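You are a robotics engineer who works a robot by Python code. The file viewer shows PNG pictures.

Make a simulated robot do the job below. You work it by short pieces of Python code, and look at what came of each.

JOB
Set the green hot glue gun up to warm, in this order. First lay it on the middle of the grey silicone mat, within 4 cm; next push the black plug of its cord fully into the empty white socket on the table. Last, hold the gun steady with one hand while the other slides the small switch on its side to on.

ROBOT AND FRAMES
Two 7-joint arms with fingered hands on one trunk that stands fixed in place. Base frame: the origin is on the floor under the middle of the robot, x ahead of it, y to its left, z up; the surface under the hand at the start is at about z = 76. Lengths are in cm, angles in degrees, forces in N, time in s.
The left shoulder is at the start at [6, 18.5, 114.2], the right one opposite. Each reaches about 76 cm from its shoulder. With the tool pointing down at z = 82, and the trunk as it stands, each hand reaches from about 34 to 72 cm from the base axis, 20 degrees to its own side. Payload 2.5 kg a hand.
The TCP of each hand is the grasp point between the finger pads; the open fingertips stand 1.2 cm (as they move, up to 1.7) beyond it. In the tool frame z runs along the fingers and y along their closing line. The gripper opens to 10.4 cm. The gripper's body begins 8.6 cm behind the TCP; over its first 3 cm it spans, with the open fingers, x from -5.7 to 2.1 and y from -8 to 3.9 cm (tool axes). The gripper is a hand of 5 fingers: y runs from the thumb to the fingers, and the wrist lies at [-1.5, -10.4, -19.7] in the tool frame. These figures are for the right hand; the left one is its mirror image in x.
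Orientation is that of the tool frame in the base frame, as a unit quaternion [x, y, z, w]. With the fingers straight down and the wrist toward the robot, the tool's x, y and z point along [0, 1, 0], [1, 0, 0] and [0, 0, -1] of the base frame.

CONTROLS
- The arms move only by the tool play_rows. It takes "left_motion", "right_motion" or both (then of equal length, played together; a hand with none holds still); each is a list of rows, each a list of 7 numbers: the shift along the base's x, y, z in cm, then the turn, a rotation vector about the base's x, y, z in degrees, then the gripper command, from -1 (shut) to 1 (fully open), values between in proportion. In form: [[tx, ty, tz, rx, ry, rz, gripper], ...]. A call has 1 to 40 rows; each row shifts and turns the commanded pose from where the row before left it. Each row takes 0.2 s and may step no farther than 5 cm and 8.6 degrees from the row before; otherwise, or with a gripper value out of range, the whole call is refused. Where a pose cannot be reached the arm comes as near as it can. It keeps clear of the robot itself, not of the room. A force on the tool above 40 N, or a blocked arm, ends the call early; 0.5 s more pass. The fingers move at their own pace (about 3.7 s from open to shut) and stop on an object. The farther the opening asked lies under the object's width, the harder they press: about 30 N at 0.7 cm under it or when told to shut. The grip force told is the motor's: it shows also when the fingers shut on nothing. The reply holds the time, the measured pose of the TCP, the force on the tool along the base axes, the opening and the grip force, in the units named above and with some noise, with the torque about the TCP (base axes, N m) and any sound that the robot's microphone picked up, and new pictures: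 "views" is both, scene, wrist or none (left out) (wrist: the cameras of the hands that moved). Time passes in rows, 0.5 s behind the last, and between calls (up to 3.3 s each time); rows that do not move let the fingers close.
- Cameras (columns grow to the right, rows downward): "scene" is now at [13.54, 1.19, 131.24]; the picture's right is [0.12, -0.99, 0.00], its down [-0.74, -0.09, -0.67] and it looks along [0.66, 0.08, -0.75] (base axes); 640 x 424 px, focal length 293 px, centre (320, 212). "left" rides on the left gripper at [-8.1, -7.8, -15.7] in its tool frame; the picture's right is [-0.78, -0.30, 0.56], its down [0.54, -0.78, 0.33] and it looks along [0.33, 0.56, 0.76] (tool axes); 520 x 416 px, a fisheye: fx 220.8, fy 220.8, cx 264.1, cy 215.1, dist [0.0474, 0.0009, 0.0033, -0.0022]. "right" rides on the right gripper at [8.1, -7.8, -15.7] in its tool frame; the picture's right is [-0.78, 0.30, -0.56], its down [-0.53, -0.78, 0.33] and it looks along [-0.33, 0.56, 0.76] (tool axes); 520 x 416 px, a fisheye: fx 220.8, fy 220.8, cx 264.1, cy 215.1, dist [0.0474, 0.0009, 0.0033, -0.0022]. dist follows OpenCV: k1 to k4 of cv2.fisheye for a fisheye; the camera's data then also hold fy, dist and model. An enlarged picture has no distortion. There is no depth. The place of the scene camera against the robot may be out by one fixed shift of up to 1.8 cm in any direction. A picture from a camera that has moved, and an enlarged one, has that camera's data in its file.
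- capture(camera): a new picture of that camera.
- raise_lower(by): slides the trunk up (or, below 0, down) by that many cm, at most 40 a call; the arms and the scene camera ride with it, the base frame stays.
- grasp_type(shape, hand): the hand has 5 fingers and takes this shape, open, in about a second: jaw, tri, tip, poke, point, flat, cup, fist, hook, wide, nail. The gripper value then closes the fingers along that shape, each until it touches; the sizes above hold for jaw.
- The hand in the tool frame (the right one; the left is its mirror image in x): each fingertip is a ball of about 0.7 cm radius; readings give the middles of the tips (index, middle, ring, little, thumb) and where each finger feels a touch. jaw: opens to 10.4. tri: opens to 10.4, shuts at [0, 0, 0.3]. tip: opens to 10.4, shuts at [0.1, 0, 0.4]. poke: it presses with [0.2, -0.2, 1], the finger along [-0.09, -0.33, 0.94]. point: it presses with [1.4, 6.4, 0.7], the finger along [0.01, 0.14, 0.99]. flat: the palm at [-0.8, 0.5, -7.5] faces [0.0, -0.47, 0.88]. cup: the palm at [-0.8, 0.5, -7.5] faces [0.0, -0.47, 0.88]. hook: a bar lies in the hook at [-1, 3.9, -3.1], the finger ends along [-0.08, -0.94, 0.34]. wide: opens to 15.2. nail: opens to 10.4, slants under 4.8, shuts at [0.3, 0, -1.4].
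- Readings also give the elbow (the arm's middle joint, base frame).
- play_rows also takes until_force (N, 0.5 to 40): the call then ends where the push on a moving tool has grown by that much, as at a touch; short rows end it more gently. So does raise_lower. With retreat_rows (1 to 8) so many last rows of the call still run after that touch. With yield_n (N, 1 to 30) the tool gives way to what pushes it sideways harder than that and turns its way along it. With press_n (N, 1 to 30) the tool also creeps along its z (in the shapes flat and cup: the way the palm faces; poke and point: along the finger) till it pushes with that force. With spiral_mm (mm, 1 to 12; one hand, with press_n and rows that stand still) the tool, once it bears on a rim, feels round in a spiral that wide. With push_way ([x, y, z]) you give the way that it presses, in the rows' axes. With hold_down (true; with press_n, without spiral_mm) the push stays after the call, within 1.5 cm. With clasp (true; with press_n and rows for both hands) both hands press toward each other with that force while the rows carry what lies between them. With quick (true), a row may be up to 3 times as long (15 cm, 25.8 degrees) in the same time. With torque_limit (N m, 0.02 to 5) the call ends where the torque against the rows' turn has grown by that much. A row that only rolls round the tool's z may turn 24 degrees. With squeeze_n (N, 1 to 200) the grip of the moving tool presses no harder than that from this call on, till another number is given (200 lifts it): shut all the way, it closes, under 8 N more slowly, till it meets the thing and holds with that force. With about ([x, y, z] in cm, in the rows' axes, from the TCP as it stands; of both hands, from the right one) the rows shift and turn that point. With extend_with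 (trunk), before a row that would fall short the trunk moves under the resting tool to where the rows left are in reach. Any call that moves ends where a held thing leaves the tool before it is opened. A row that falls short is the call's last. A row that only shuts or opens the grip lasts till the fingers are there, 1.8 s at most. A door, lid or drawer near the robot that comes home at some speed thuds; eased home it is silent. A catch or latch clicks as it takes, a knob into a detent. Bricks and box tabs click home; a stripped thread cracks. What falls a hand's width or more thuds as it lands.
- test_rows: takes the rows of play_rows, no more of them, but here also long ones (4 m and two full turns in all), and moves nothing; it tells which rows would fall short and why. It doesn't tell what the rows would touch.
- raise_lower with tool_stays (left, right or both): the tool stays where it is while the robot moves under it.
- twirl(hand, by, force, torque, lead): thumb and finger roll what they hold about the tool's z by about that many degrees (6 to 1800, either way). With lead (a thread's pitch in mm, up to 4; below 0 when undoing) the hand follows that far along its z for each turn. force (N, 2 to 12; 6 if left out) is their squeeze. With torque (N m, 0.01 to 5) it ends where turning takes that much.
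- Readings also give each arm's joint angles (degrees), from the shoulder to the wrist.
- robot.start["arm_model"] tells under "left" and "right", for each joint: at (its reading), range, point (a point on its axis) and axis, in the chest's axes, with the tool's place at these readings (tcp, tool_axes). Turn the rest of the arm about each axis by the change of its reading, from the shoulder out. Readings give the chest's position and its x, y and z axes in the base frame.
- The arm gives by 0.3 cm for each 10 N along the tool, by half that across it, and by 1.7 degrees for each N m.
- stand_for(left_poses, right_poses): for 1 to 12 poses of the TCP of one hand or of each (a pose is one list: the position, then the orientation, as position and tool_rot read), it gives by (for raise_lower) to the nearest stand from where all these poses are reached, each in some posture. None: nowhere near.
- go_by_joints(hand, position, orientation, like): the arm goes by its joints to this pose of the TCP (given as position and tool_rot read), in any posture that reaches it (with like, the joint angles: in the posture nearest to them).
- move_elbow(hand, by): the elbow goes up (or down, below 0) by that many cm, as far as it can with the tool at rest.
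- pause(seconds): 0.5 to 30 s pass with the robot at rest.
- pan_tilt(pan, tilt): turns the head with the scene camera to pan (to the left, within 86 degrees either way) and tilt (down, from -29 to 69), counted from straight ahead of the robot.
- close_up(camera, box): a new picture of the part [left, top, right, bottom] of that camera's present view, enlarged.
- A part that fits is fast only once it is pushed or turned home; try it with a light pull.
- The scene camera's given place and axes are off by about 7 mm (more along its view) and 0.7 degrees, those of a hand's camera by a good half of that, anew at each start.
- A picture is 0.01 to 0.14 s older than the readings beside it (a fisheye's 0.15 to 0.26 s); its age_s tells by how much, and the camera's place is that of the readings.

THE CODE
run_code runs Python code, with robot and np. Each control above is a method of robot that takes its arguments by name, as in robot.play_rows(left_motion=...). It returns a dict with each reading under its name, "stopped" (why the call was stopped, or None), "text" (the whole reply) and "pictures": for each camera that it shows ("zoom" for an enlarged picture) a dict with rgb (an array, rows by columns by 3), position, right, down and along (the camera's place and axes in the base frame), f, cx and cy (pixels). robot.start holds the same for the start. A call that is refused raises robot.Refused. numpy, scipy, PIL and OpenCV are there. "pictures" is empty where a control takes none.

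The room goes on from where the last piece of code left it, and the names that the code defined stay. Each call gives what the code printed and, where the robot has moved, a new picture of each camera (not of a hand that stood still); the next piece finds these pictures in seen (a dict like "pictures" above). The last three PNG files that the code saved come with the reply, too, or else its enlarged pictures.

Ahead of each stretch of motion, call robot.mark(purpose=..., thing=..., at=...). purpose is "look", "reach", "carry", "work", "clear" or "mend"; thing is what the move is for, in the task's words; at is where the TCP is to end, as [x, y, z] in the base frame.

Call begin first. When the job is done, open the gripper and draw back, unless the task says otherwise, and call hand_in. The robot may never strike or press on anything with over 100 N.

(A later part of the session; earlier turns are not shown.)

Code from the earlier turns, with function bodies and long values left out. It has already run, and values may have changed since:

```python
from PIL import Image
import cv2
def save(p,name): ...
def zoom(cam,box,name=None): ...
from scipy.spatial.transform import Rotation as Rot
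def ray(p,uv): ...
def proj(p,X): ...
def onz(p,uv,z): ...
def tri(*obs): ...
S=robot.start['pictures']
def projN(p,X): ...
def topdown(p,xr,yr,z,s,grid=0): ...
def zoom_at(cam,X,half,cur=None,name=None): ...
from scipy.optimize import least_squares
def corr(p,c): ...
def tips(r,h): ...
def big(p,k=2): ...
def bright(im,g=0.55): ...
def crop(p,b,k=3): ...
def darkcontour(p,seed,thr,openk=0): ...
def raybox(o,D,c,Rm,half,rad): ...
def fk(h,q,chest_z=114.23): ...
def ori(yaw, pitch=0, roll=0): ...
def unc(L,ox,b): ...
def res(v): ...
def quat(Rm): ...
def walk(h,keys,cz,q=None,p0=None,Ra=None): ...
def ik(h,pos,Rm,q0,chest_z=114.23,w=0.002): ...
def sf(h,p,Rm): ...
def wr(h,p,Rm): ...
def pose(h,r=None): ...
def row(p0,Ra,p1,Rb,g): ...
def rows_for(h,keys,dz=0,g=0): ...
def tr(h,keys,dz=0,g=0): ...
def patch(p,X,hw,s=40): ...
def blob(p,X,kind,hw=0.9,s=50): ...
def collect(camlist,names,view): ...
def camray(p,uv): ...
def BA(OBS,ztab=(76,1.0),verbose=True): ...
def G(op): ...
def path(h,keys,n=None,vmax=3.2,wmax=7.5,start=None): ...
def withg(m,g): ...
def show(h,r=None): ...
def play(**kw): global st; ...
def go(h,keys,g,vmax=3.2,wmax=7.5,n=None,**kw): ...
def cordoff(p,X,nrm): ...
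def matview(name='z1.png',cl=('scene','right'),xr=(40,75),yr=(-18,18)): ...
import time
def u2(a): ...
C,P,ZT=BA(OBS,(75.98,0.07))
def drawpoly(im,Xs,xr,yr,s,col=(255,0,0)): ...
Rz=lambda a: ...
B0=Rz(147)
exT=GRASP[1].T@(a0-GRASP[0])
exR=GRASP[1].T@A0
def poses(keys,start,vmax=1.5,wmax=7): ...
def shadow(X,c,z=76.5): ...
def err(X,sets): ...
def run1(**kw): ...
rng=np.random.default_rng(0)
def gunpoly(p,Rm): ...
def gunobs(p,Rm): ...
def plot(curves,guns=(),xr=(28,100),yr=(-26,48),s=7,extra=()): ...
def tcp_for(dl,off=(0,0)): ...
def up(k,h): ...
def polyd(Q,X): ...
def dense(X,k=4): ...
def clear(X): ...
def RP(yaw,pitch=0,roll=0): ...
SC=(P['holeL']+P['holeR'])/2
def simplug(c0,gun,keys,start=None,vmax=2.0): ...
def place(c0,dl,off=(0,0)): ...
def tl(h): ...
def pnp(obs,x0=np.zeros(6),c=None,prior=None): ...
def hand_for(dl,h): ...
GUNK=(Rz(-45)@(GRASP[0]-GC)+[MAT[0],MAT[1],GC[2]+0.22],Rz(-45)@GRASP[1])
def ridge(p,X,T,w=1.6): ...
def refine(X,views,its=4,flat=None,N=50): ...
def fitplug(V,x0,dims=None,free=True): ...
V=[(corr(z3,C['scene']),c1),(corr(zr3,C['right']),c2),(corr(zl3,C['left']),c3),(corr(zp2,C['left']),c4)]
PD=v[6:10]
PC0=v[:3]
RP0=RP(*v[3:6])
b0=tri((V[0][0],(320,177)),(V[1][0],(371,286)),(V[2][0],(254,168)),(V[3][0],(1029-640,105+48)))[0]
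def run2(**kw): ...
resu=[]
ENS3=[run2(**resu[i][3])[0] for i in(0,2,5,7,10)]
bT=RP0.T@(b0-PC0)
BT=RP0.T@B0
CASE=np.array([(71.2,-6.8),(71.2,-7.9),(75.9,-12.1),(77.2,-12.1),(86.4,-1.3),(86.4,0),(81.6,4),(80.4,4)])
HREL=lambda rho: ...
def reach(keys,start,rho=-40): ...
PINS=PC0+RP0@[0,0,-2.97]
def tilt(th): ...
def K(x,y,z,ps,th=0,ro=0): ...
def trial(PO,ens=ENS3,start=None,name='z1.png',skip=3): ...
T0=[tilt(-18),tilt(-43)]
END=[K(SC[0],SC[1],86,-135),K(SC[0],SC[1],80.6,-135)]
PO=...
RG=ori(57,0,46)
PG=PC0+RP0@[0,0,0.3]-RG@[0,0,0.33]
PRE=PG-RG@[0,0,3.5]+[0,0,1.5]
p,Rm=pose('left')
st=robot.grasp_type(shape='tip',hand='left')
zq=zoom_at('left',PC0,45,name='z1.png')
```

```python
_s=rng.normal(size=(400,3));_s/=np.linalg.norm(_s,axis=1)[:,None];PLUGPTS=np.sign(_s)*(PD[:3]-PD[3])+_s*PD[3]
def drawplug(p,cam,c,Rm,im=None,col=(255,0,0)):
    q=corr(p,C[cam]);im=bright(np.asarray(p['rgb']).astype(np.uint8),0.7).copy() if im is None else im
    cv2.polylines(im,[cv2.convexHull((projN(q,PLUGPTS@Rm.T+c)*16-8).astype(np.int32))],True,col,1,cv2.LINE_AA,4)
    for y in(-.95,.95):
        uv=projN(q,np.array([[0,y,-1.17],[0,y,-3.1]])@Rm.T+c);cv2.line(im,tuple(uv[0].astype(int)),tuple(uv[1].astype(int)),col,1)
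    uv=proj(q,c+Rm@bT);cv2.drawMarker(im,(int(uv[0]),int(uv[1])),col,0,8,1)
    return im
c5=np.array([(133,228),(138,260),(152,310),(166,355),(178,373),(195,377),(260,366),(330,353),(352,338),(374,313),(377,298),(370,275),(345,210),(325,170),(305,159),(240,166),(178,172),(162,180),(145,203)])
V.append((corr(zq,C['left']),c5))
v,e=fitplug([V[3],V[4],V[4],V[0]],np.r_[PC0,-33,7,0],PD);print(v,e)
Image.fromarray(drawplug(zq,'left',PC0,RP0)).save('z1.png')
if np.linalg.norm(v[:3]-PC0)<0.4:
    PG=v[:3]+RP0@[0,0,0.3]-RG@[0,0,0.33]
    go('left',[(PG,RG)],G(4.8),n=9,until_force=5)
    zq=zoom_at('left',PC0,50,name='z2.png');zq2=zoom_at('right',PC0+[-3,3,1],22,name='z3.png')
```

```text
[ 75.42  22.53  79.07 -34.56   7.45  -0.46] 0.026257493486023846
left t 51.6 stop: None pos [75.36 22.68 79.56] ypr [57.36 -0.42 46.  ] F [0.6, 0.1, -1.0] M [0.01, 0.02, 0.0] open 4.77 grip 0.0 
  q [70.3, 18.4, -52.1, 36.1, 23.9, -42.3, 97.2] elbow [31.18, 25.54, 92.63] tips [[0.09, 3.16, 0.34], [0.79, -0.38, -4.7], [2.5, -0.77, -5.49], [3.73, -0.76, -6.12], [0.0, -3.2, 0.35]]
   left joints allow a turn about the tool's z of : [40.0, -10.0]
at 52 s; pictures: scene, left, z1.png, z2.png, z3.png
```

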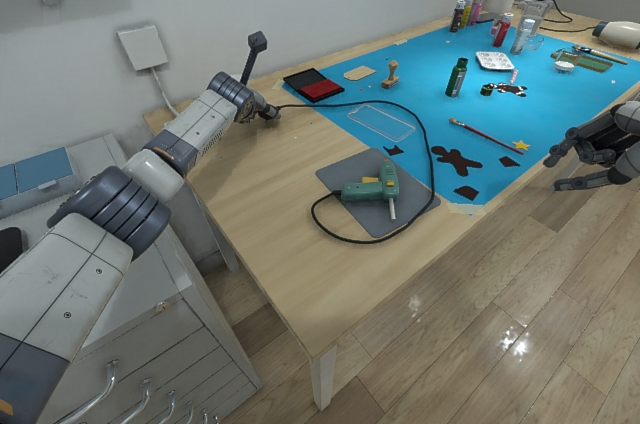

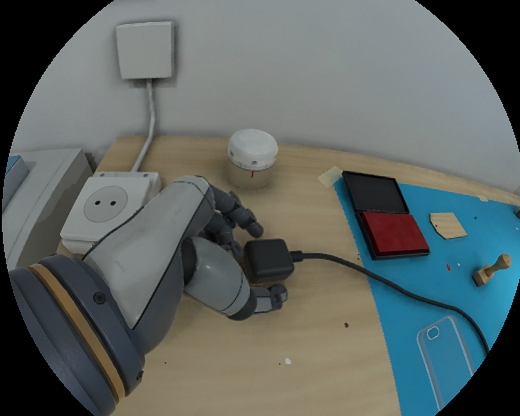

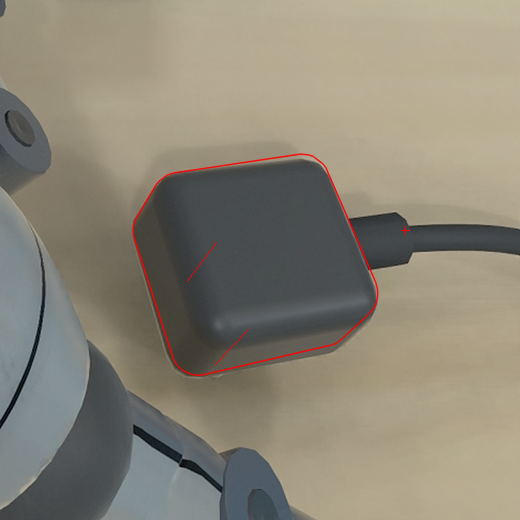

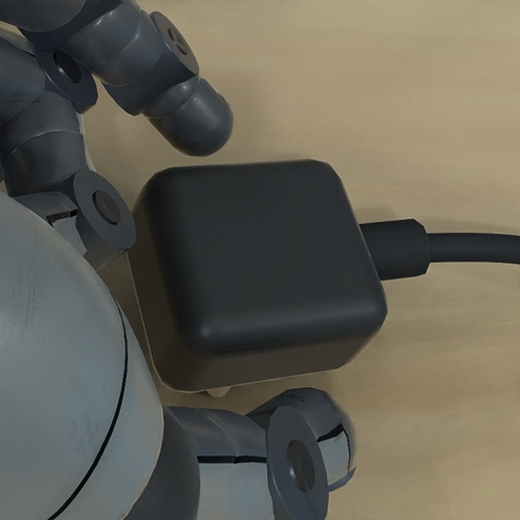

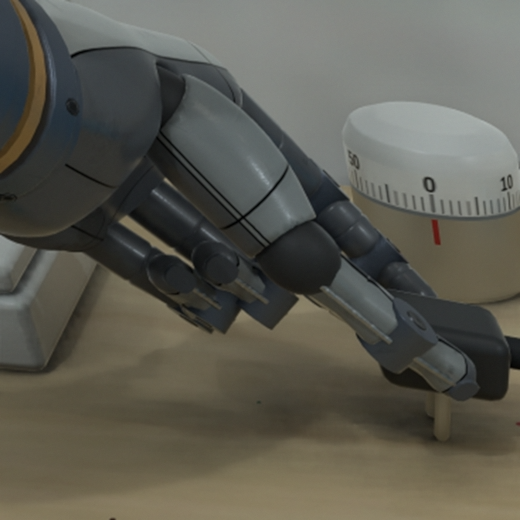

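```python
play(left_motion=[[0,0,0,0,0,0,G(2.2)]]*2,squeeze_n=5)
zq=zoom_at('left',PC0,50,name='z2.png');zq2=zoom_at('right',PC0+[-1,1,0],22,name='z3.png')
```

```text
left t 52.9 stop: None pos [75.35 22.68 79.57] ypr [57.36 -0.42 46.  ] F [0.3, -0.3, -0.3] M [-0.01, 0.01, 0.0] open 2.96 grip 5.4 
  q [70.2, 18.4, -52.1, 36.2, 23.8, -42.3, 97.3] elbow [31.18, 25.54, 92.63] tips [[0.01, 2.34, 0.37], [0.9, -0.36, -5.42], [2.46, -0.68, -6.2], [3.64, -0.69, -6.8], [-0.01, -2.45, 0.25]]
   left_mean force : [0.12, 0.03, 0.05]
   left_touch : [[-0.05, 1.79, 0.35], None, None, None, [-0.12, -1.78, 0.29]]
   right_mean force : [0.12, -0.04, -0.1]
   left joints allow a turn about the tool's z of : [40.0, -10.0]
at 53 s; pictures: scene, left, z2.png, z3.png
```

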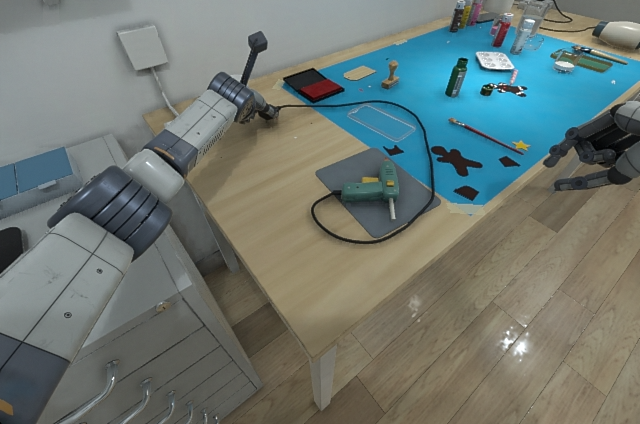

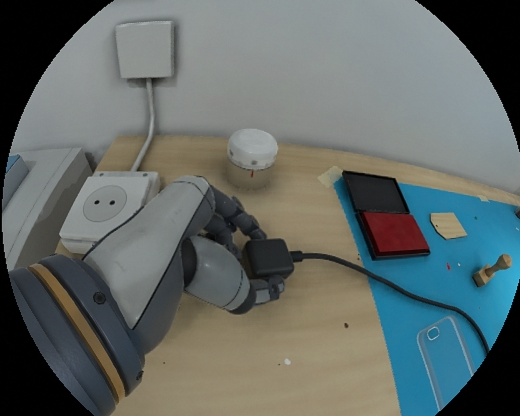

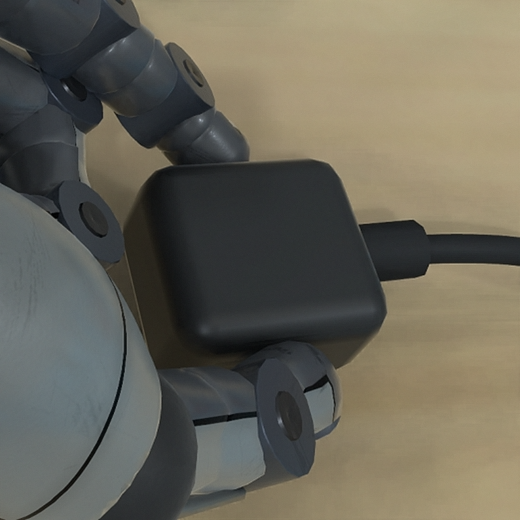

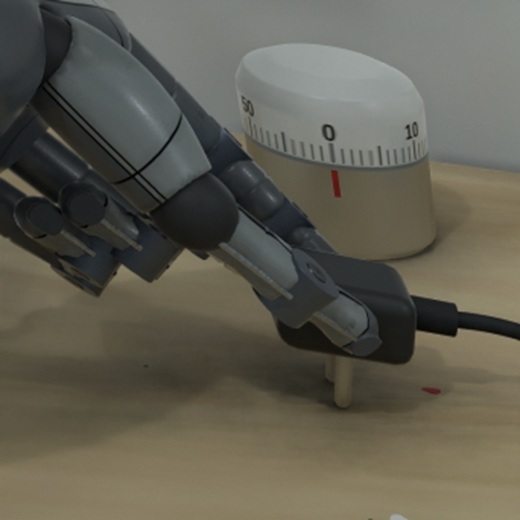

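```python
robot.mark(purpose='work',thing='black plug: swivel it in the fingers against the table',at=[67.8,18.5,78.7])
p,Rm=pose('left');PIV=np.array([-0.08,0,0.32]);pin0=p+Rm@PIV;rad=np.linalg.norm(pin0-PINS);print(pin0,rad)
def arc(th,phi,yaw=57.3):
    Rh=ori(yaw,0,phi);return (pin0+RP(-32.8,th)@[0,0,rad]-RP(-32.8,7.5)@[0,0,rad]-Rh@PIV,Rh)
go('left',[arc(0,46),arc(-12,46),arc(-25,45)],G(2.2),n=9,press_n=2.5,push_way=[0,0,-1])
zq=zoom_at('left',pose('left')[0],50,name='z2.png');zq2=zoom_at('right',PC0+[-1,1,0],22,name='z3.png')
```

```text
[75.59 22.52 79.41] 3.354013655761559
left t 55.0 stop: None pos [73.54 23.72 79.35] ypr [57.17  0.29 45.05] F [-0.5, 0.2, 2.6] M [-0.06, -0.02, 0.04] open 2.97 grip 4.9 
  q [66.5, 23.7, -51.8, 46.9, 22.2, -47.0, 100.1] elbow [30.06, 28.07, 91.44] tips [[0.01, 2.34, 0.37], [0.9, -0.27, -5.75], [2.42, -0.53, -6.37], [3.7, -0.62, -7.05], [-0.19, -2.39, 0.35]]
   left_touch : [[0.02, 1.86, 0.47], None, None, None, [-0.06, -1.78, 0.26]]
   left joints allow a turn about the tool's z of : [70.0, -20.0]
at 55 s; pictures: scene, left, z2.png, z3.png
```

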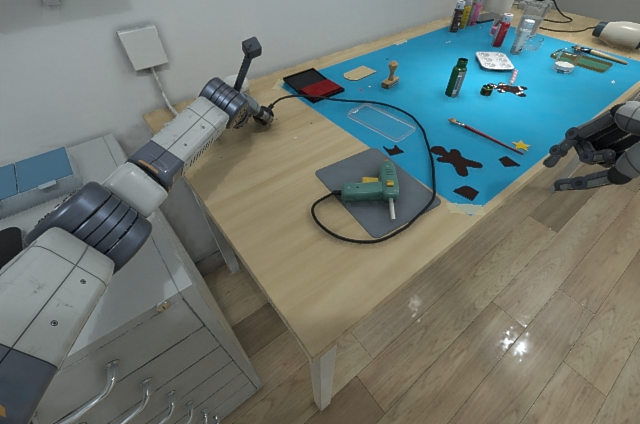

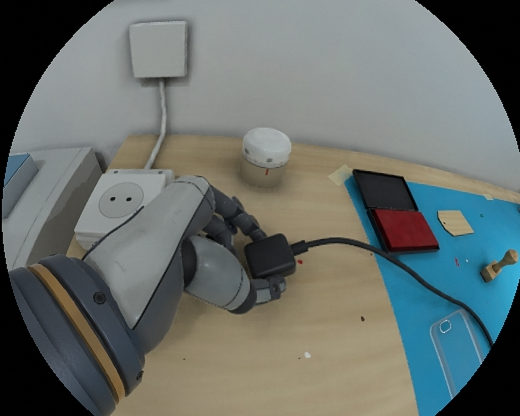

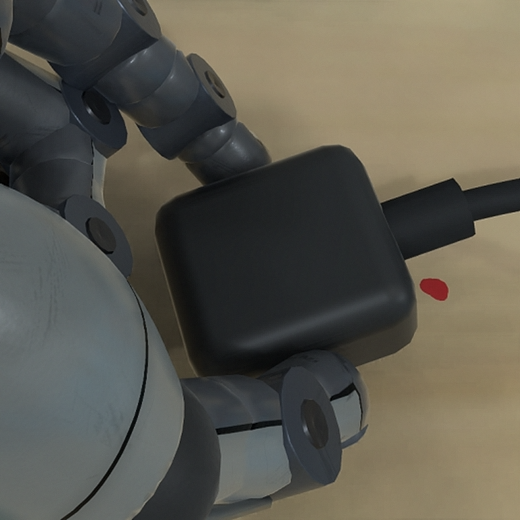

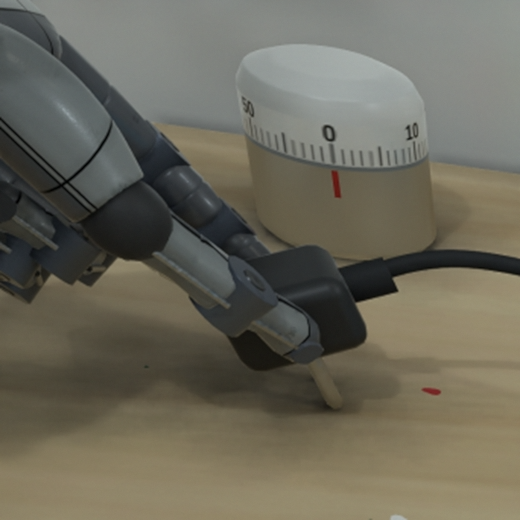

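```python
keys=[((72.3,23.8,78.7),ori(55,0,38)),((69.8,21.5,78.7),ori(44,0,22)),((67.7,18.5,78.7),ori(33,0,5))]
print([round(np.linalg.norm(wr('left',*k)-[6,18.5,100.24]),1) for k in keys])
go('left',keys,G(2.2),n=18,press_n=2.5,push_way=[0,0,-1])
zq=zoom_at('left',pose('left')[0],50,name='z2.png');zq2=zoom_at('right',pose('left')[0],24,name='z3.png')
```

```text
[np.float64(50.1), np.float64(50.4), np.float64(51.3)]
left t 59.0 stop: None pos [67.8  18.49 78.4 ] ypr [33.06  0.18  5.38] F [-0.1, 0.7, 2.2] M [-0.03, 0.0, 0.04] open 2.98 grip 5.2 
  q [78.1, 13.3, -60.5, 38.6, 33.8, -71.3, 58.5] elbow [32.09, 23.06, 95.81] tips [[0.01, 2.34, 0.37], [0.9, -0.27, -5.75], [2.42, -0.53, -6.37], [3.7, -0.62, -7.05], [-0.19, -2.39, 0.35]]
   left_touch : [[0.06, 1.85, 0.43], None, None, None, [-0.18, -1.74, 0.27]]
   left joints allow a turn about the tool's z of : [60.0, -10.0]
at 59 s; pictures: scene, left, z2.png, z3.png
```

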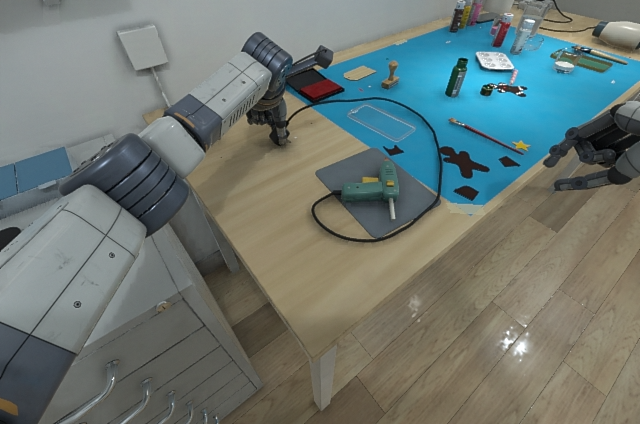

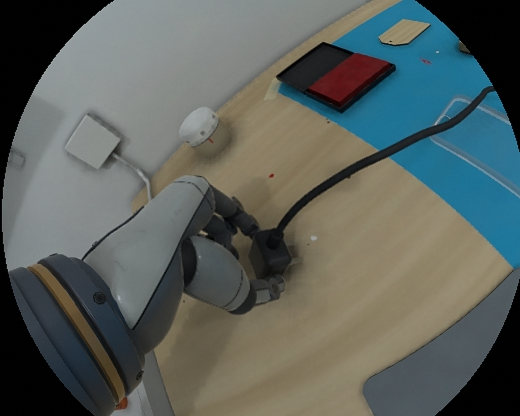

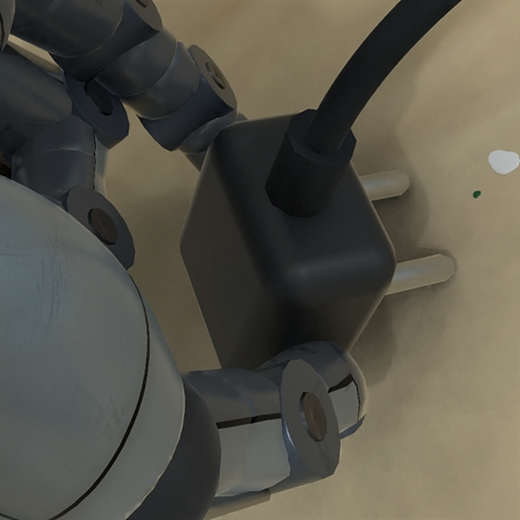

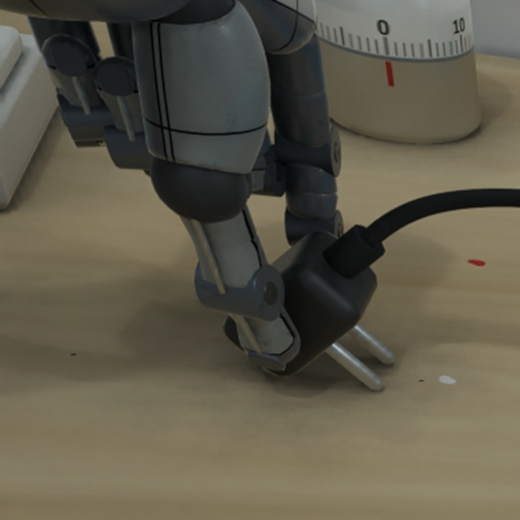

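```python
PINL=np.array([[0,-.95,-2.95],[0,.95,-2.95]])
def fitplug2(V,pts,x0):
    VD=[(p['position'],np.array([ray(p,uv)[1] for uv in c])) for p,c in V]
    def res(v):
        Rm=RP(*v[3:6]);r=[raybox(o,D,v[:3],Rm,PD[:3],PD[3]) for o,D in VD]
        for p,uv,loc,w in pts:
            o,d=ray(p,uv);e=v[:3]+Rm@loc-o;r.append(w*(e-d*(e@d)))
        return np.concatenate(r)
    s=least_squares(res,x0,jac='3-point');return s.x,np.std(s.fun)
qL,qR=corr(zq,C['left']),corr(zq2,C['right'])
v,e=fitplug2([(qL,[(180,246),(188,210),(200,170),(213,136),(226,124),(260,118),(365,195),(385,228),(396,255),(392,280),(372,316),(357,342),(215,355),(200,310),(188,275)]),(qR,[(223,325),(232,342),(285,377),(305,366),(345,335),(365,308),(377,280),(320,231),(300,242),(282,260)])],
[(qL,(443,268),PINL[0],1.5),(qL,(398,182),PINL[1],1.5),(qR,(377,385),PINL[0],1),(qR,(389,359),PINL[1],1)],np.r_[67.8,18.5,77.9,-57,-50,0])
print(v,e);p,Rm=pose('left');Rp=RP(*v[3:]);print('touch in plug frame',[Rp.T@(p+Rm@np.array(t)-v[:3]) for t in st['left_touch'] if t])
PS=(v[:3],Rp)
zsB=zoom('scene',[260,85,520,257]);zR=zoom('right',[95,110,295,275]);cl=robot.capture(camera='left')['pictures']['left']
xr,yr=(36,96),(-32,26)
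cs_=[simplug(c0,GUNK,[tilt(-25),K(72.5,23.7,78,-35,-45),K(70,21.4,77.9,-46,v[4]),PS],vmax=1.2)[0] for c0 in ENS3]
ims=[topdown(corr(S['scene'],C['scene']),xr,yr,76.3,10,4)]
for zz,cn in((zsB,'scene'),(zR,'right')):
    im=topdown(corr(zz,C[cn]),xr,yr,76.3,10,4)
    for c in cs_: cv2.polylines(im,[np.array([((yr[1]-x[1])*10,(xr[1]-x[0])*10) for x in shadow(c.X,corr(zz,C[cn])['position'],76.3)]).astype(np.int32)],False,(255,0,0),1)
    ims.append(im)
Image.fromarray(np.hstack(ims)).save('z1.png')
```

```text
[ 68.04  18.16  78.4  -52.18 -44.45  -0.58] 0.024544175353453757
touch in plug frame [array([-0.5 ,  1.86, -0.1 ]), array([-0.43, -1.74,  0.04])]
at 59 s; pictures: z1.png
```

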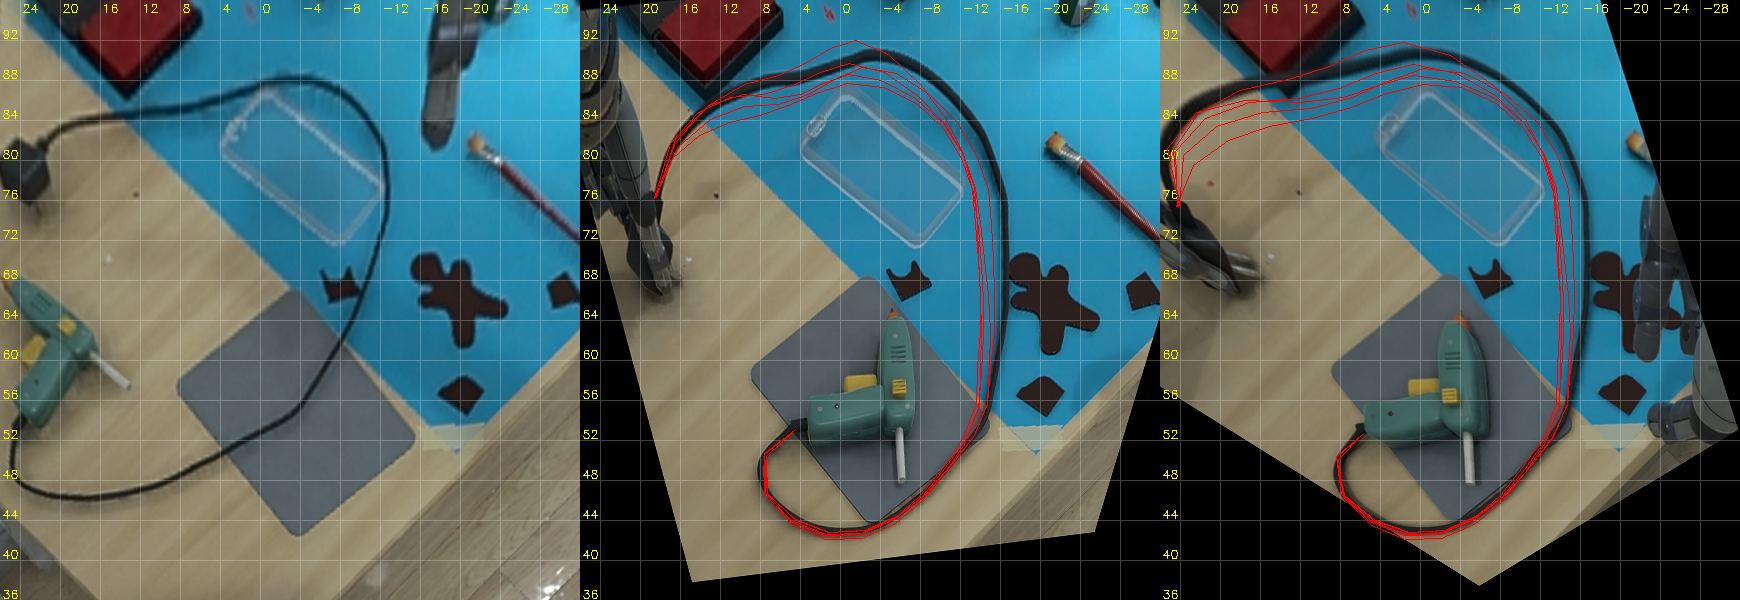

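```python
g=cs_[0].X.copy();g[10:21,1]-=np.array([0.3,0.7,1,1.2,1.5,1.5,1.5,1.5,1.2,0.8,0.4])
X59=refine(g,[corr(zsB,C['scene']),corr(cl,C['left']),corr(zR,C['right'])],its=6,flat=lambda s:0.2<s<0.55)
print(np.linalg.norm(np.diff(X59,axis=0),axis=1).sum());print(X59[24::2].T)
stage1=poses([tilt(-25),K(72.5,23.7,78.4,-33,-45),K(70,21.4,78.4,-43,-45),PS],(PC0,RP0),1.2)
aG,AG=GUNK[0]+GUNK[1]@exT,GUNK[1]@exR
def e3d(c,X): return np.sqrt(np.mean(np.linalg.norm(resample(c.X,300)[None]-X[:,None],axis=2).min(1)**2))
def run3(**kw):
    c,e1,e2=run2(**kw)
    for q,Rq in stage1: c.step(aG,AG,q+Rq@bT,Rq@BT)
    return c,e1,e2,e3d(c,X59)
resu=[];t0=time.time()
while time.time()-t0<110:
    kw=dict(EI=float(np.exp(rng.uniform(np.log(2500),np.log(16000)))),rest=float(rng.choice([1.,1.,0.8])),ke=float(np.exp(rng.uniform(np.log(0.15),np.log(4)))),kt=float(rng.choice([1,1,0.7,0.3,2])))
    kw['mu']=float(np.clip(kw['EI']/np.exp(rng.uniform(np.log(3500),np.log(10000))),0.4,1.6));kw['jf']=float(rng.choice([0,0,0.01,0.02])*kw['EI'])
    c,e1,e2,e3=run3(**kw);resu.append((0.6*e1+e2+1.5*e3,e1,e2,e3,kw))
resu.sort(key=lambda x:x[0]);print(len(resu))
for r in resu[:14]: print(np.round(r[:4],2),{k:round(v,2) for k,v in r[4].items()})
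ims=[]
for zz,cn in((zsB,'scene'),(zR,'right'),(cl,'left')):
    im=np.asarray(zz['rgb']).astype(np.uint8).copy();cv2.polylines(im,[projN(corr(zz,C[cn]),X59).astype(np.int32)],False,(255,0,0),1);ims.append(im[:416])
Image.fromarray(np.hstack(ims)).save('z1.png')
```

```text
101.55351699511529
[[ 68.    72.06  76.12  79.96  83.22  85.17  85.25  83.24  80.22  77.37  75.28  73.6   71.86  69.32]
 [-16.68 -16.51 -16.22 -14.91 -12.59  -9.15  -5.26  -1.99   0.46   3.16   6.57  10.27  13.86  16.69]
 [ 76.37  76.36  76.36  76.55  77.05  77.85  78.88  80.06  81.27  82.32  82.97  82.97  82.2   80.84]]
264
[1.59 1.25 0.23 0.41] {'EI': 4384.36, 'rest': 1.0, 'ke': 2.18, 'kt': 2.0, 'mu': 0.81, 'jf': 43.84}
[1.77 1.18 0.23 0.55] {'EI': 6058.45, 'rest': 1.0, 'ke': 2.1, 'kt': 0.7, 'mu': 0.98, 'jf': 121.17}
[1.91 1.31 0.3  0.55] {'EI': 6105.79, 'rest': 1.0, 'ke': 1.9, 'kt': 0.7, 'mu': 0.89, 'jf': 61.06}
[2.03 1.38 0.33 0.58] {'EI': 5458.61, 'rest': 1.0, 'ke': 1.43, 'kt': 1.0, 'mu': 0.92, 'jf': 0.0}
[2.11 1.29 0.31 0.69] {'EI': 5407.45, 'rest': 1.0, 'ke': 2.22, 'kt': 1.0, 'mu': 0.95, 'jf': 0.0}
[2.21 1.4  0.37 0.66] {'EI': 5736.58, 'rest': 1.0, 'ke': 2.56, 'kt': 1.0, 'mu': 0.89, 'jf': 0.0}
[2.21 1.37 0.29 0.74] {'EI': 5935.63, 'rest': 1.0, 'ke': 1.71, 'kt': 1.0, 'mu': 0.86, 'jf': 118.71}
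[2.25 1.06 0.23 0.92] {'EI': 11679.74, 'rest': 1.0, 'ke': 0.43, 'kt': 1.0, 'mu': 1.6, 'jf': 116.8}
[2.3  0.82 0.4  0.94] {'EI': 5110.95, 'rest': 1.0, 'ke': 2.53, 'kt': 1.0, 'mu': 1.1, 'jf': 51.11}
[2.3  1.04 0.22 0.97] {'EI': 8011.5, 'rest': 1.0, 'ke': 2.36, 'kt': 0.7, 'mu': 1.25, 'jf': 80.11}
[2.3  1.03 0.23 0.97] {'EI': 7298.93, 'rest': 1.0, 'ke': 1.01, 'kt': 0.3, 'mu': 1.1, 'jf': 72.99}
[2.33 1.16 0.27 0.91] {'EI': 5522.66, 'rest': 1.0, 'ke': 1.97, 'kt': 0.7, 'mu': 1.04, 'jf': 0.0}
[2.35 1.19 0.27 0.91] {'EI': 3534.54, 'rest': 1.0, 'ke': 3.4, 'kt': 0.7, 'mu': 0.72, 'jf': 0.0}
[2.37 0.93 0.61 0.8 ] {'EI': 4502.05, 'rest': 0.8, 'ke': 3.27, 'kt': 1.0, 'mu': 0.67, 'jf': 0.0}
at 59 s; pictures: z1.png
```

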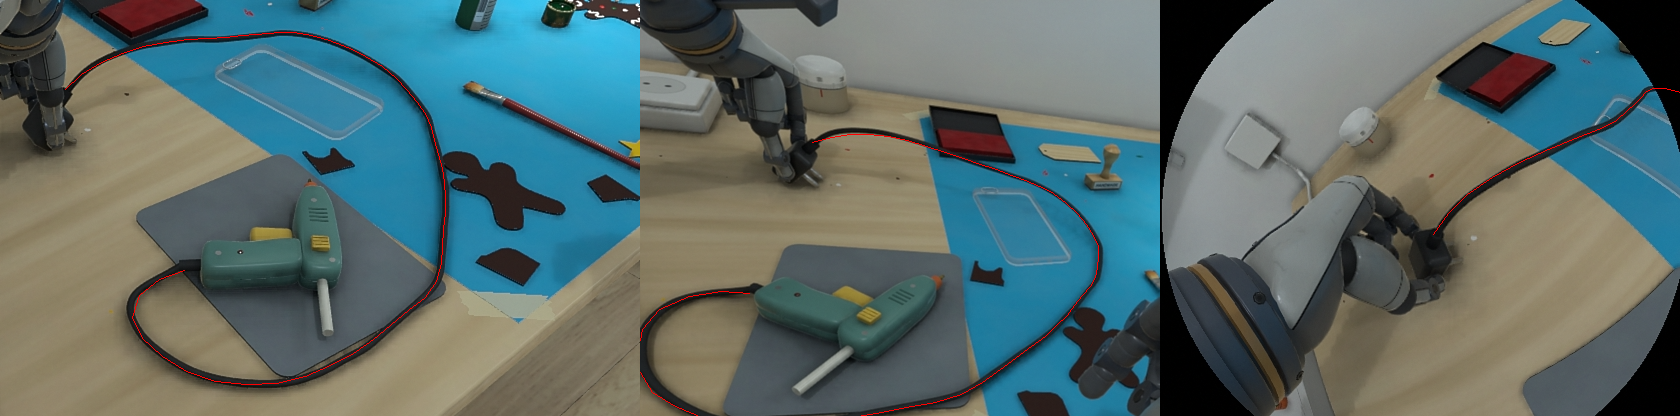

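```python
ENS4=[run3(**resu[i][4])[0] for i in(0,1,3,7)]
GING=np.array([(70.3,-17),(68,-16.9),(65,-17.2),(60.7,-20),(61,-27),(70.5,-27)]);SCRAP=np.array([(65.9,-6.4),(67.3,-9.3),(69.7,-7.7),(68.9,-4.8)])
p,Rm=pose('left');HP=PS[1].T@(p-PS[0]);HR=PS[1].T@Rm
def hand(k): return (k[0]+k[1]@HP,k[1]@HR)
def reach(keys,start): return np.array([np.linalg.norm(wr('left',*hand(k))-[6,18.5,100.24]) for k in poses(keys,start,2.0)])
NOZ=gunpoly(*GUNK)[4]
def mk(x): return [K(*x[0:6]),K(*x[6:12]),K(*x[12:18]),K(SC[0],SC[1],85,-135),K(SC[0],SC[1],80.6,-135)]
def metrics(r):
    X=dense(r[0].X);i=np.linalg.norm(X[:,:2]-NOZ[:2],axis=1).argmin();dn=np.linalg.norm(X[i,:2]-NOZ[:2])*np.sign(X[i,0]-NOZ[0])
    return np.r_[r[2].min(0)[:4],r[2][-1,1],dn,X[i,2]-76.3]
def cost(x,ens,start=PS):
    keys=mk(x);rc=reach(keys,start).max();pp=np.array([start[0]]+[k[0] for k in keys]);Rr=Rot.from_matrix([start[1]]+[k[1] for k in keys])
    J=0.02*np.linalg.norm(np.diff(pp,axis=0),axis=1).sum()+0.004*np.degrees((Rr[1:]*Rr[:-1].inv()).magnitude()).sum()+max(0,rc-51.8)*1.5+sum(max(0,85-k[0][2]) for k in keys[:3])
    if rc>54: return J+8
    M=np.array([metrics(simplug(c,GUNK,keys,start,vmax=2.5)) for c in ens]);h=lambda v:np.maximum(v,0)
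    return J+np.mean(h(0.8-M[:,0])+2*h(1.6-M[:,1])+h(0.0-M[:,2])+1.5*h(0.8-M[:,3])+0.5*h(1.0-M[:,5]))
xm=np.array([65,19,93,-60,-40,0, 55,26,110,-75,-30,0, 54,39,104,-105,-10,0.]);sg=np.array([2,3,3,12,10,8]*3,float)*1.2
HIST=[]
def cem(tmax,ens):
    global xm,sg
    t0=time.time()
    while time.time()-t0<tmax:
        Xs=xm+sg*rng.normal(size=(14,len(xm)));Js=np.array([cost(x,ens) for x in Xs]);o=np.argsort(Js)[:4];HIST.extend(zip(Js,map(tuple,Xs)))
        w=np.array([.4,.3,.2,.1]);new=w@Xs[o];sg=0.8*sg+0.2*np.sqrt(w@(Xs[o]-xm)**2);xm=new;print(np.round(Js[o],2))
print(cost(xm,ENS4));print(np.array([metrics(simplug(c,GUNK,mk(xm),PS)) for c in ENS4]))
cem(100,ENS4[:3]);print(xm.reshape(3,6));print(np.array([metrics(simplug(c,GUNK,mk(xm),PS)) for c in ENS4]))
```

```text
5.663035075791414
[[ 0.46  0.51  0.28  1.34  0.51  1.94  0.03]
 [ 1.52  0.35  0.03  1.41  0.35  2.09  0.08]
 [ 0.63  0.03  0.34  1.13  0.03  2.51  0.02]
 [ 2.09 -1.46  0.03  0.89 -1.46  4.21  0.05]]
[4.6  5.23 5.34 5.9 ]
[4.3  4.93 5.05 5.58]
[4.02 4.88 5.02 5.12]
[3.73 4.14 4.22 4.27]
[3.54 3.65 3.86 3.88]
[[  63.5    16.92   93.18  -47.57  -60.45    7.67]
 [  54.11   26.18  106.92  -88.22  -41.28   14.36]
 [  53.51   41.27  102.57 -113.24   14.33    3.58]]
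[[ 0.88  0.92  0.41  1.52  0.92  1.6   0.03]
 [ 1.84  1.67  0.06  1.47  1.67  0.78  0.12]
 [ 1.1   0.3   0.52  1.39  0.3   2.18  0.02]
 [ 2.17 -0.91 -0.02  0.68 -0.91  3.55  0.07]]
at 59 s; pictures: none, as the robot has not moved
```

```python
cem(200,ENS4[:3]);print(xm.reshape(3,6));print(np.array([metrics(simplug(c,GUNK,mk(xm),PS)) for c in ENS4]))
rs=trial({'opt':mk(xm),'best':mk(np.array(min(HIST)[1]))},ENS4,PS,skip=0)
```

```text
[3.59 3.8  3.83 3.94]
[3.67 3.7  3.74 3.93]
[3.51 3.7  3.84 3.97]
[3.45 3.49 3.63 3.9 ]
[3.3  3.44 3.5  3.7 ]
[3.73 3.75 3.87 3.88]
[3.27 3.49 3.59 3.83]
[3.09 3.38 3.67 3.95]
[[  63.72   12.92   96.81  -41.39  -54.85   14.71]
 [  56.2    24.66  105.92  -72.28  -43.73   -7.38]
 [  50.     42.44   95.56 -137.06    2.55    4.22]]
[[ 1.85  1.15  0.19  1.44  1.15  1.3   0.03]
 [ 2.65  2.24 -0.43  1.03  2.24  0.21  0.07]
 [ 1.9   0.82  0.47  1.46  0.82  1.64  0.01]
 [ 2.17 -0.67 -0.89  0.44 -0.67  3.37  0.07]]
opt reach 51.3 case [1.85 2.65 1.9  2.17] scrap [ 1.15  2.24  0.82 -0.67] ging [-0.28 -0.44 -0.3  -1.12] end scrap [ 1.15  2.24  0.82 -0.67]
best reach 51.3 case [1.86 2.65 2.26 2.19] scrap [ 1.57  2.11  1.06 -0.75] ging [-0.27 -0.43 -0.29 -1.13] end scrap [ 1.57  2.11  1.06 -0.75]
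at 59 s; pictures: z1.png
```

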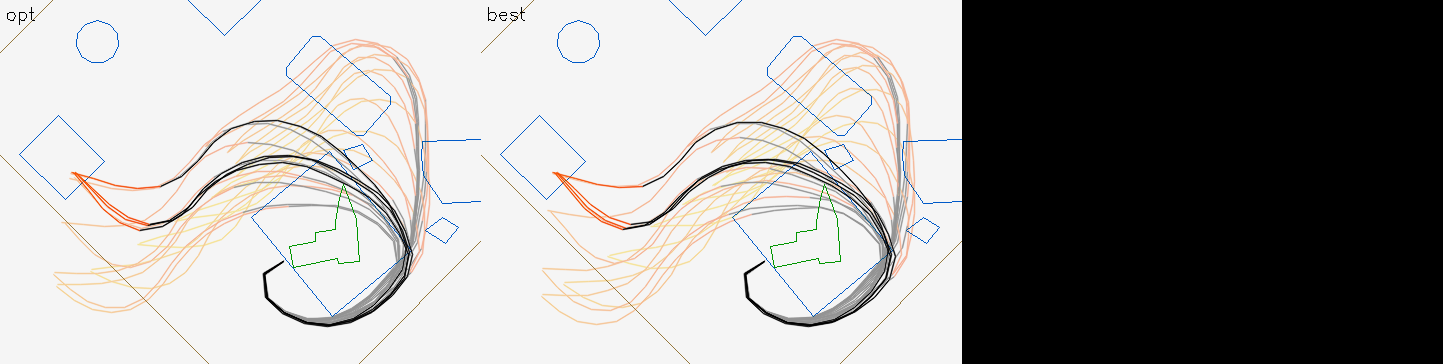

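```python
W1=K(63.5,15,95,-48,-52,10);W2=K(55,25,106,-75,-42,0);END=[K(SC[0],SC[1],84,-135),K(SC[0],SC[1],80.6,-135)]
PO={'a':[W1,W2,K(52,40,96,-135,0)]+END,
'b':[W1,W2,K(52,38,98,-140,0),K(60,39,86,-160,0)]+END,
'c':[W1,W2,K(52,38,98,-120,0),K(57,42,85,-135,0)]+END,
'd':[W1,K(50,20,110,-75,-42),K(48,36,100,-125,0),K(58,40,86,-145,0)]+END,
'e':[W1,W2,K(54,40,100,-125,-10),K(62,42,88,-135,-35),K(SC[0],SC[1],84,-135,-20)]+END[1:],
'f':[W1,W2,K(52,44,98,-120,0),K(58,48,86,-135,0)]+END,
'g':[W1,K(48,12,112,-70,-42),K(45,30,104,-110,-10),K(58,40,88,-140,0)]+END,
'h':[W1,K(45,22,104,-70,-42),K(44,38,96,-120,-10),K(58,40,86,-140,0)]+END}
for n,keys in PO.items():
    M=np.array([metrics(simplug(c,GUNK,keys,PS)) for c in ENS4]);print(n,'reach %.1f'%reach(keys,PS).max(),'case',M[:,0],'scrap',M[:,1],'ging',M[:,2],'s2',M[:,3],'noz',M[:,5],M[:,6])
```

```text
a reach 51.3 case [1.43 2.59 1.48 2.15] scrap [ 1.06  1.62  0.66 -1.  ] ging [ 0.28 -0.17  0.46 -0.6 ] s2 [1.43 1.19 1.4  0.47] noz [1.44 0.82 1.86 3.63] [0.03 0.07 0.01 0.06]
b reach 51.3 case [1.25 2.59 1.5  2.17] scrap [ 1.62  2.44  0.75 -0.6 ] ging [ 0.29 -0.16  0.48 -0.61] s2 [1.46 1.22 1.43 0.47] noz [ 0.8  -0.21  1.7   3.33] [0.02 0.04 0.01 0.04]
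c reach 51.3 case [1.29 2.59 1.46 2.17] scrap [ 0.76  1.18  0.29 -1.16] ging [ 0.29 -0.16  0.48 -0.6 ] s2 [1.45 1.19 1.43 0.48] noz [1.71 1.3  2.18 3.85] [0.03 0.04 0.01 0.05]
d reach 51.3 case [1.32 2.57 1.52 2.16] scrap [ 1.52  2.5   0.81 -0.31] ging [ 0.33 -0.06  0.49 -0.49] s2 [1.44 0.89 1.13 0.5 ] noz [ 0.93 -0.07  1.63  2.92] [0.03 0.01 0.01 0.02]
e reach 59.8 case [1.28 2.59 1.46 1.44] scrap [ 0.57  0.26  0.02 -1.49] ging [ 0.29 -0.16  0.48 -0.6 ] s2 [1.45 1.17 1.43 0.48] noz [1.89 2.35 2.61 4.51] [ 0.02 -0.06  0.02 -0.05]
f reach 51.3 case [1.4  2.6  1.44 2.19] scrap [ 0.94  1.7   0.36 -1.05] ging [ 0.31 -0.15  0.51 -0.54] s2 [1.47 1.17 1.45 0.52] noz [1.52 0.83 2.14 3.71] [0.03 0.06 0.02 0.06]
g reach 51.3 case [1.23 2.32 1.37 2.16] scrap [1.96 2.96 1.8  0.4 ] ging [ 0.38  0.03  0.5  -0.18] s2 [0.43 0.71 0.52 0.41] noz [ 0.48 -0.62  0.76  2.2 ] [ 0.02 -0.03  0.01  0.02]
h reach 51.3 case [1.36 2.59 1.42 2.18] scrap [ 1.62  1.82  0.87 -0.83] ging [ 0.34 -0.08  0.52 -0.44] s2 [1.43 0.89 1.43 0.46] noz [0.82 0.65 1.57 3.44] [0.03 0.02 0.01 0.05]
at 59 s; pictures: none, as the robot has not moved
```

```python
PO={'g1':[K(63.5,15,95,-48,-52,12),K(50,15,112,-70,-42,22),K(48,32,104,-118,-10,15),K(58,39,88,-150,0,5)]+END,
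'g2':[K(63.5,15,95,-48,-52,12),K(50,15,112,-70,-35,15),K(49,33,103,-125,-5,10),K(59,39,87,-150,0,0)]+END,
'g3':[K(63.5,15,95,-48,-52,12),K(51,14,115,-75,-30,20),K(50,30,108,-120,0,10),K(59,38,89,-150,0,0)]+END}
for n,keys in PO.items():
    M=np.array([metrics(simplug(c,GUNK,keys,PS)) for c in ENS4]);print(n,'reach %.1f'%reach(keys,PS).max(),'case',M[:,0],'scrap',M[:,1],'ging',M[:,2],'s2',M[:,3],'noz',M[:,5],M[:,6])
    print('   ',robot.test_rows(left_motion=rows_for('left',[hand(k) for k in keys],g=G(2.2)))['text'].split('\n')[0])
walk('left',[(str(i),)+hand(k) for i,k in enumerate(PO['g1'])],100.24,st['left_joint angles'])
rs=trial(PO,ENS4,PS,skip=0)
```

```text
g1 reach 51.3 case [1.39 2.54 1.44 2.15] scrap [ 1.37  2.46  0.8  -0.11] ging [ 0.35  0.    0.5  -0.38] s2 [1.24 0.95 0.65 0.53] noz [1.06 0.08 1.64 2.73] [0.02 0.01 0.01 0.01]
    every row is in reach
g2 reach 51.3 case [1.33 2.51 1.39 2.16] scrap [ 1.55  2.39  0.96 -0.14] ging [ 0.36  0.01  0.51 -0.3 ] s2 [1.3  0.87 0.54 0.52] noz [0.89 0.1  1.52 2.82] [ 0.02 -0.    0.01  0.01]
    every row is in reach
g3 reach 51.3 case [1.32 2.38 1.39 2.15] scrap [ 1.36  2.43  0.89 -0.26] ging [ 0.36  0.03  0.5  -0.3 ] s2 [1.08 0.85 0.54 0.52] noz [ 1.06 -0.12  1.56  2.77] [ 0.02  0.01  0.01 -0.01]
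    every row is in reach
left 0 err 0.00 worst 0.00 [  88.   17.  -58.   67.   28. -101.   80.] elbow [ 32.  25. 100.] wrist [ 50.  10. 112.] d 46.4
left 1 err 0.00 worst 0.00 [ 123.   30.  -75.   88.   62. -113.   74.] elbow [ 26.  30. 114.] wrist [ 35.  10. 128.] d 40.8
left 2 err 0.00 worst 0.00 [112.  74. -72. 107.  77. -76.  -3.] elbow [ 14.  44. 104.] wrist [ 32.  32. 119.] d 34.7
left 3 err 0.00 worst 0.00 [ 87.  69. -77.  72. 109. -50. -81.] elbow [ 17.  43. 100.] wrist [ 43.  44. 104.] d 45.3
left 4 err 0.00 worst 0.00 [ 89.  42. -84.  40.  96. -44. -70.] elbow [ 27.  35. 100.] wrist [ 53.  38. 101.] d 51.2
left 5 err 0.00 worst 0.00 [ 84.  42. -83.  39.  97. -40. -71.] elbow [27. 35. 98.] wrist [53. 38. 98.] d 51.3
g1 reach 51.3 case [1.39 2.54 1.44 2.15] scrap [ 1.37  2.46  0.8  -0.11] ging [-0.15 -0.05 -0.28 -0.66] end scrap [ 1.37  2.46  0.8  -0.11]
g2 reach 51.3 case [1.33 2.51 1.39 2.16] scrap [ 1.55  2.39  0.96 -0.14] ging [-0.15 -0.04 -0.27 -0.58] end scrap [ 1.55  2.39  0.96 -0.14]
g3 reach 51.3 case [1.32 2.38 1.39 2.15] scrap [ 1.36  2.43  0.89 -0.26] ging [-0.14 -0.03 -0.28 -0.59] end scrap [ 1.36  2.43  0.89 -0.26]
at 59 s; pictures: scene, z1.png
```

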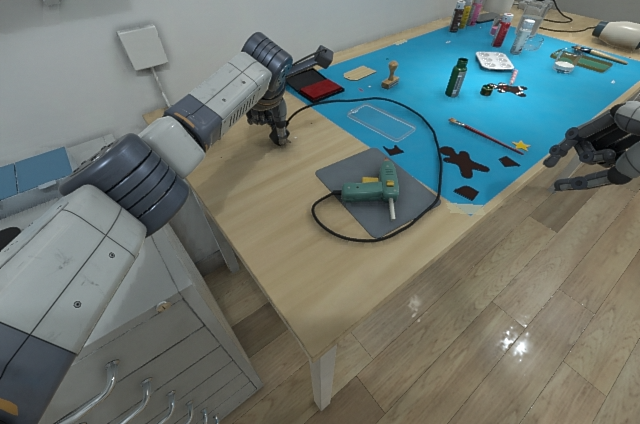

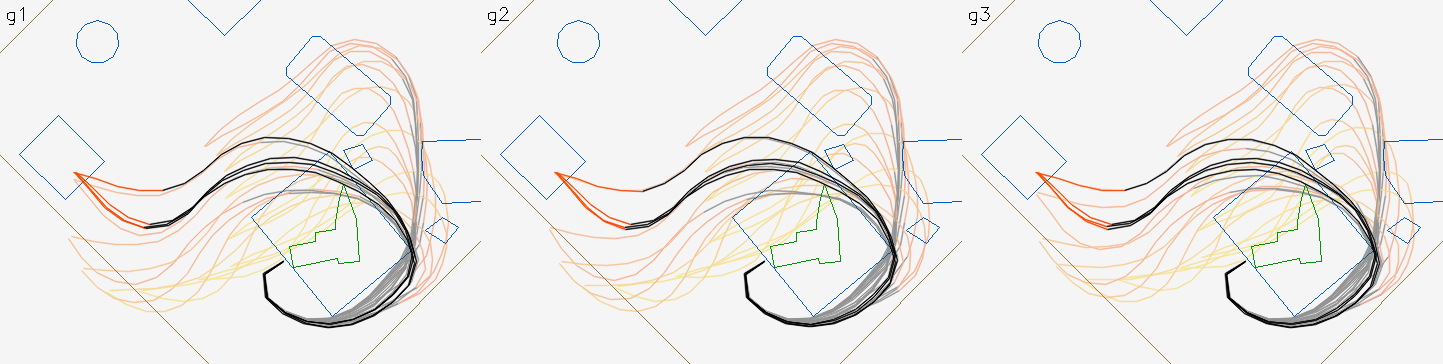

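```python
KEYS=PO['g2']
robot.mark(purpose='carry',thing='black plug, lifting its cord over the things on the table',at=[float(SC[0]),float(SC[1]),84])
m=np.vstack([np.zeros((3,6)),path('left',[hand(k) for k in KEYS[:2]],vmax=2.2,wmax=5)])
t=robot.test_rows(left_motion=withg(m,G(2.2)));print(t['text'].split('\n')[0])
play(left_motion=withg(m,G(2.2)),squeeze_n=22)
zq=zoom_at('left',pose('left')[0],50,name='z2.png');zR=zoom('right',[60,20,300,275],'z3.png')
```

```text
every row is in reach
left t 64.0 stop: None pos [ 49.81  15.24 112.06] ypr [25.01 12.23 -4.12] F [-0.4, -0.2, 0.1] M [0.02, 0.01, 0.03] open 2.81 grip 22.5 
  q [122.3, 25.8, -72.8, 80.5, 61.8, -115.2, 61.7] elbow [26.98, 28.44, 114.21] tips [[-0.08, 2.01, 0.39], [0.87, -0.18, -5.85], [2.5, -0.45, -6.59], [3.76, -0.5, -7.1], [0.03, -2.31, 0.26]]
   left_touch : [[-0.14, 1.69, 0.39], None, None, None, [-0.03, -1.92, 0.3]]
   left joints allow a turn about the tool's z of : [110.0, -60.0]
at 64 s; pictures: scene, left, z2.png, z3.png
```

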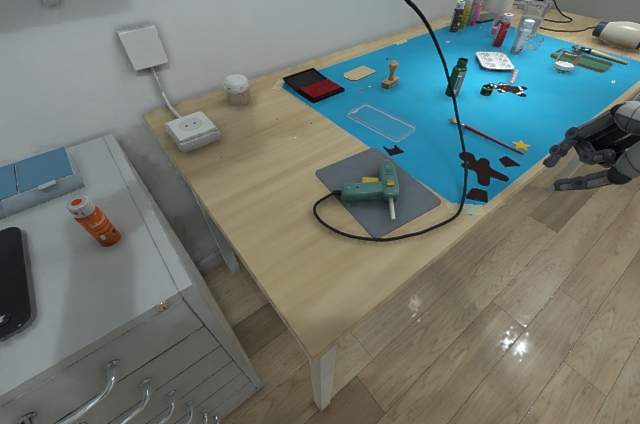

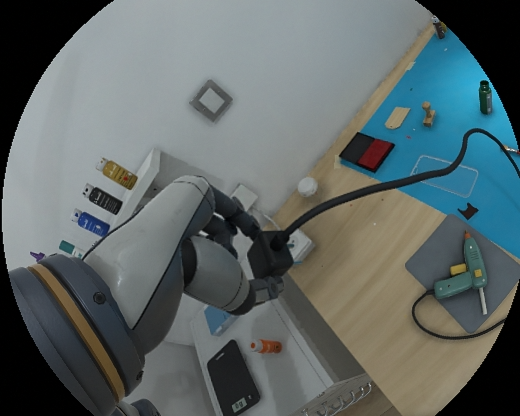

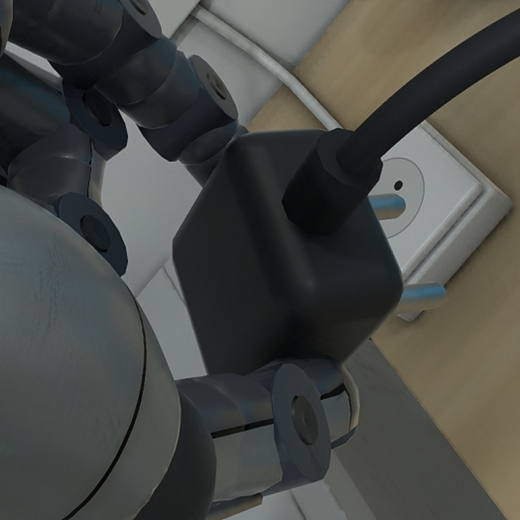

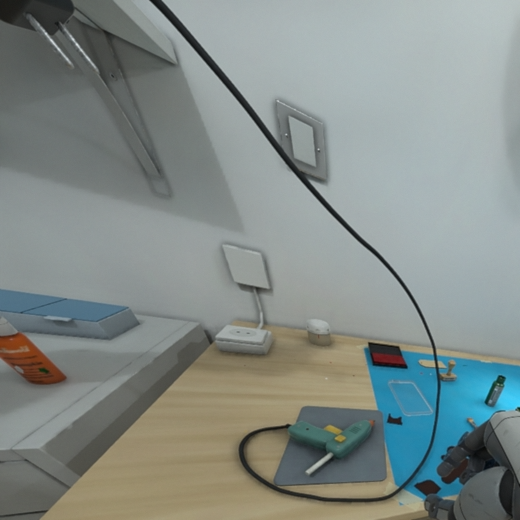

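```python
zsB=zoom('scene',[290,105,560,250]);zsC=zoom('scene',[420,110,560,215],'z2.png')
xr,yr=(38,88),(-40,12)
Image.fromarray(np.hstack([topdown(corr(S['scene'],C['scene']),xr,yr,76.2,15,4),topdown(corr(zsB,C['scene']),xr,yr,76.2,15,4)])).save('z1.png')
zRR=zoom('right',[190,150,340,300],'z3.png')
```

```text
at 64 s; pictures: z2.png, z1.png, z3.png
```

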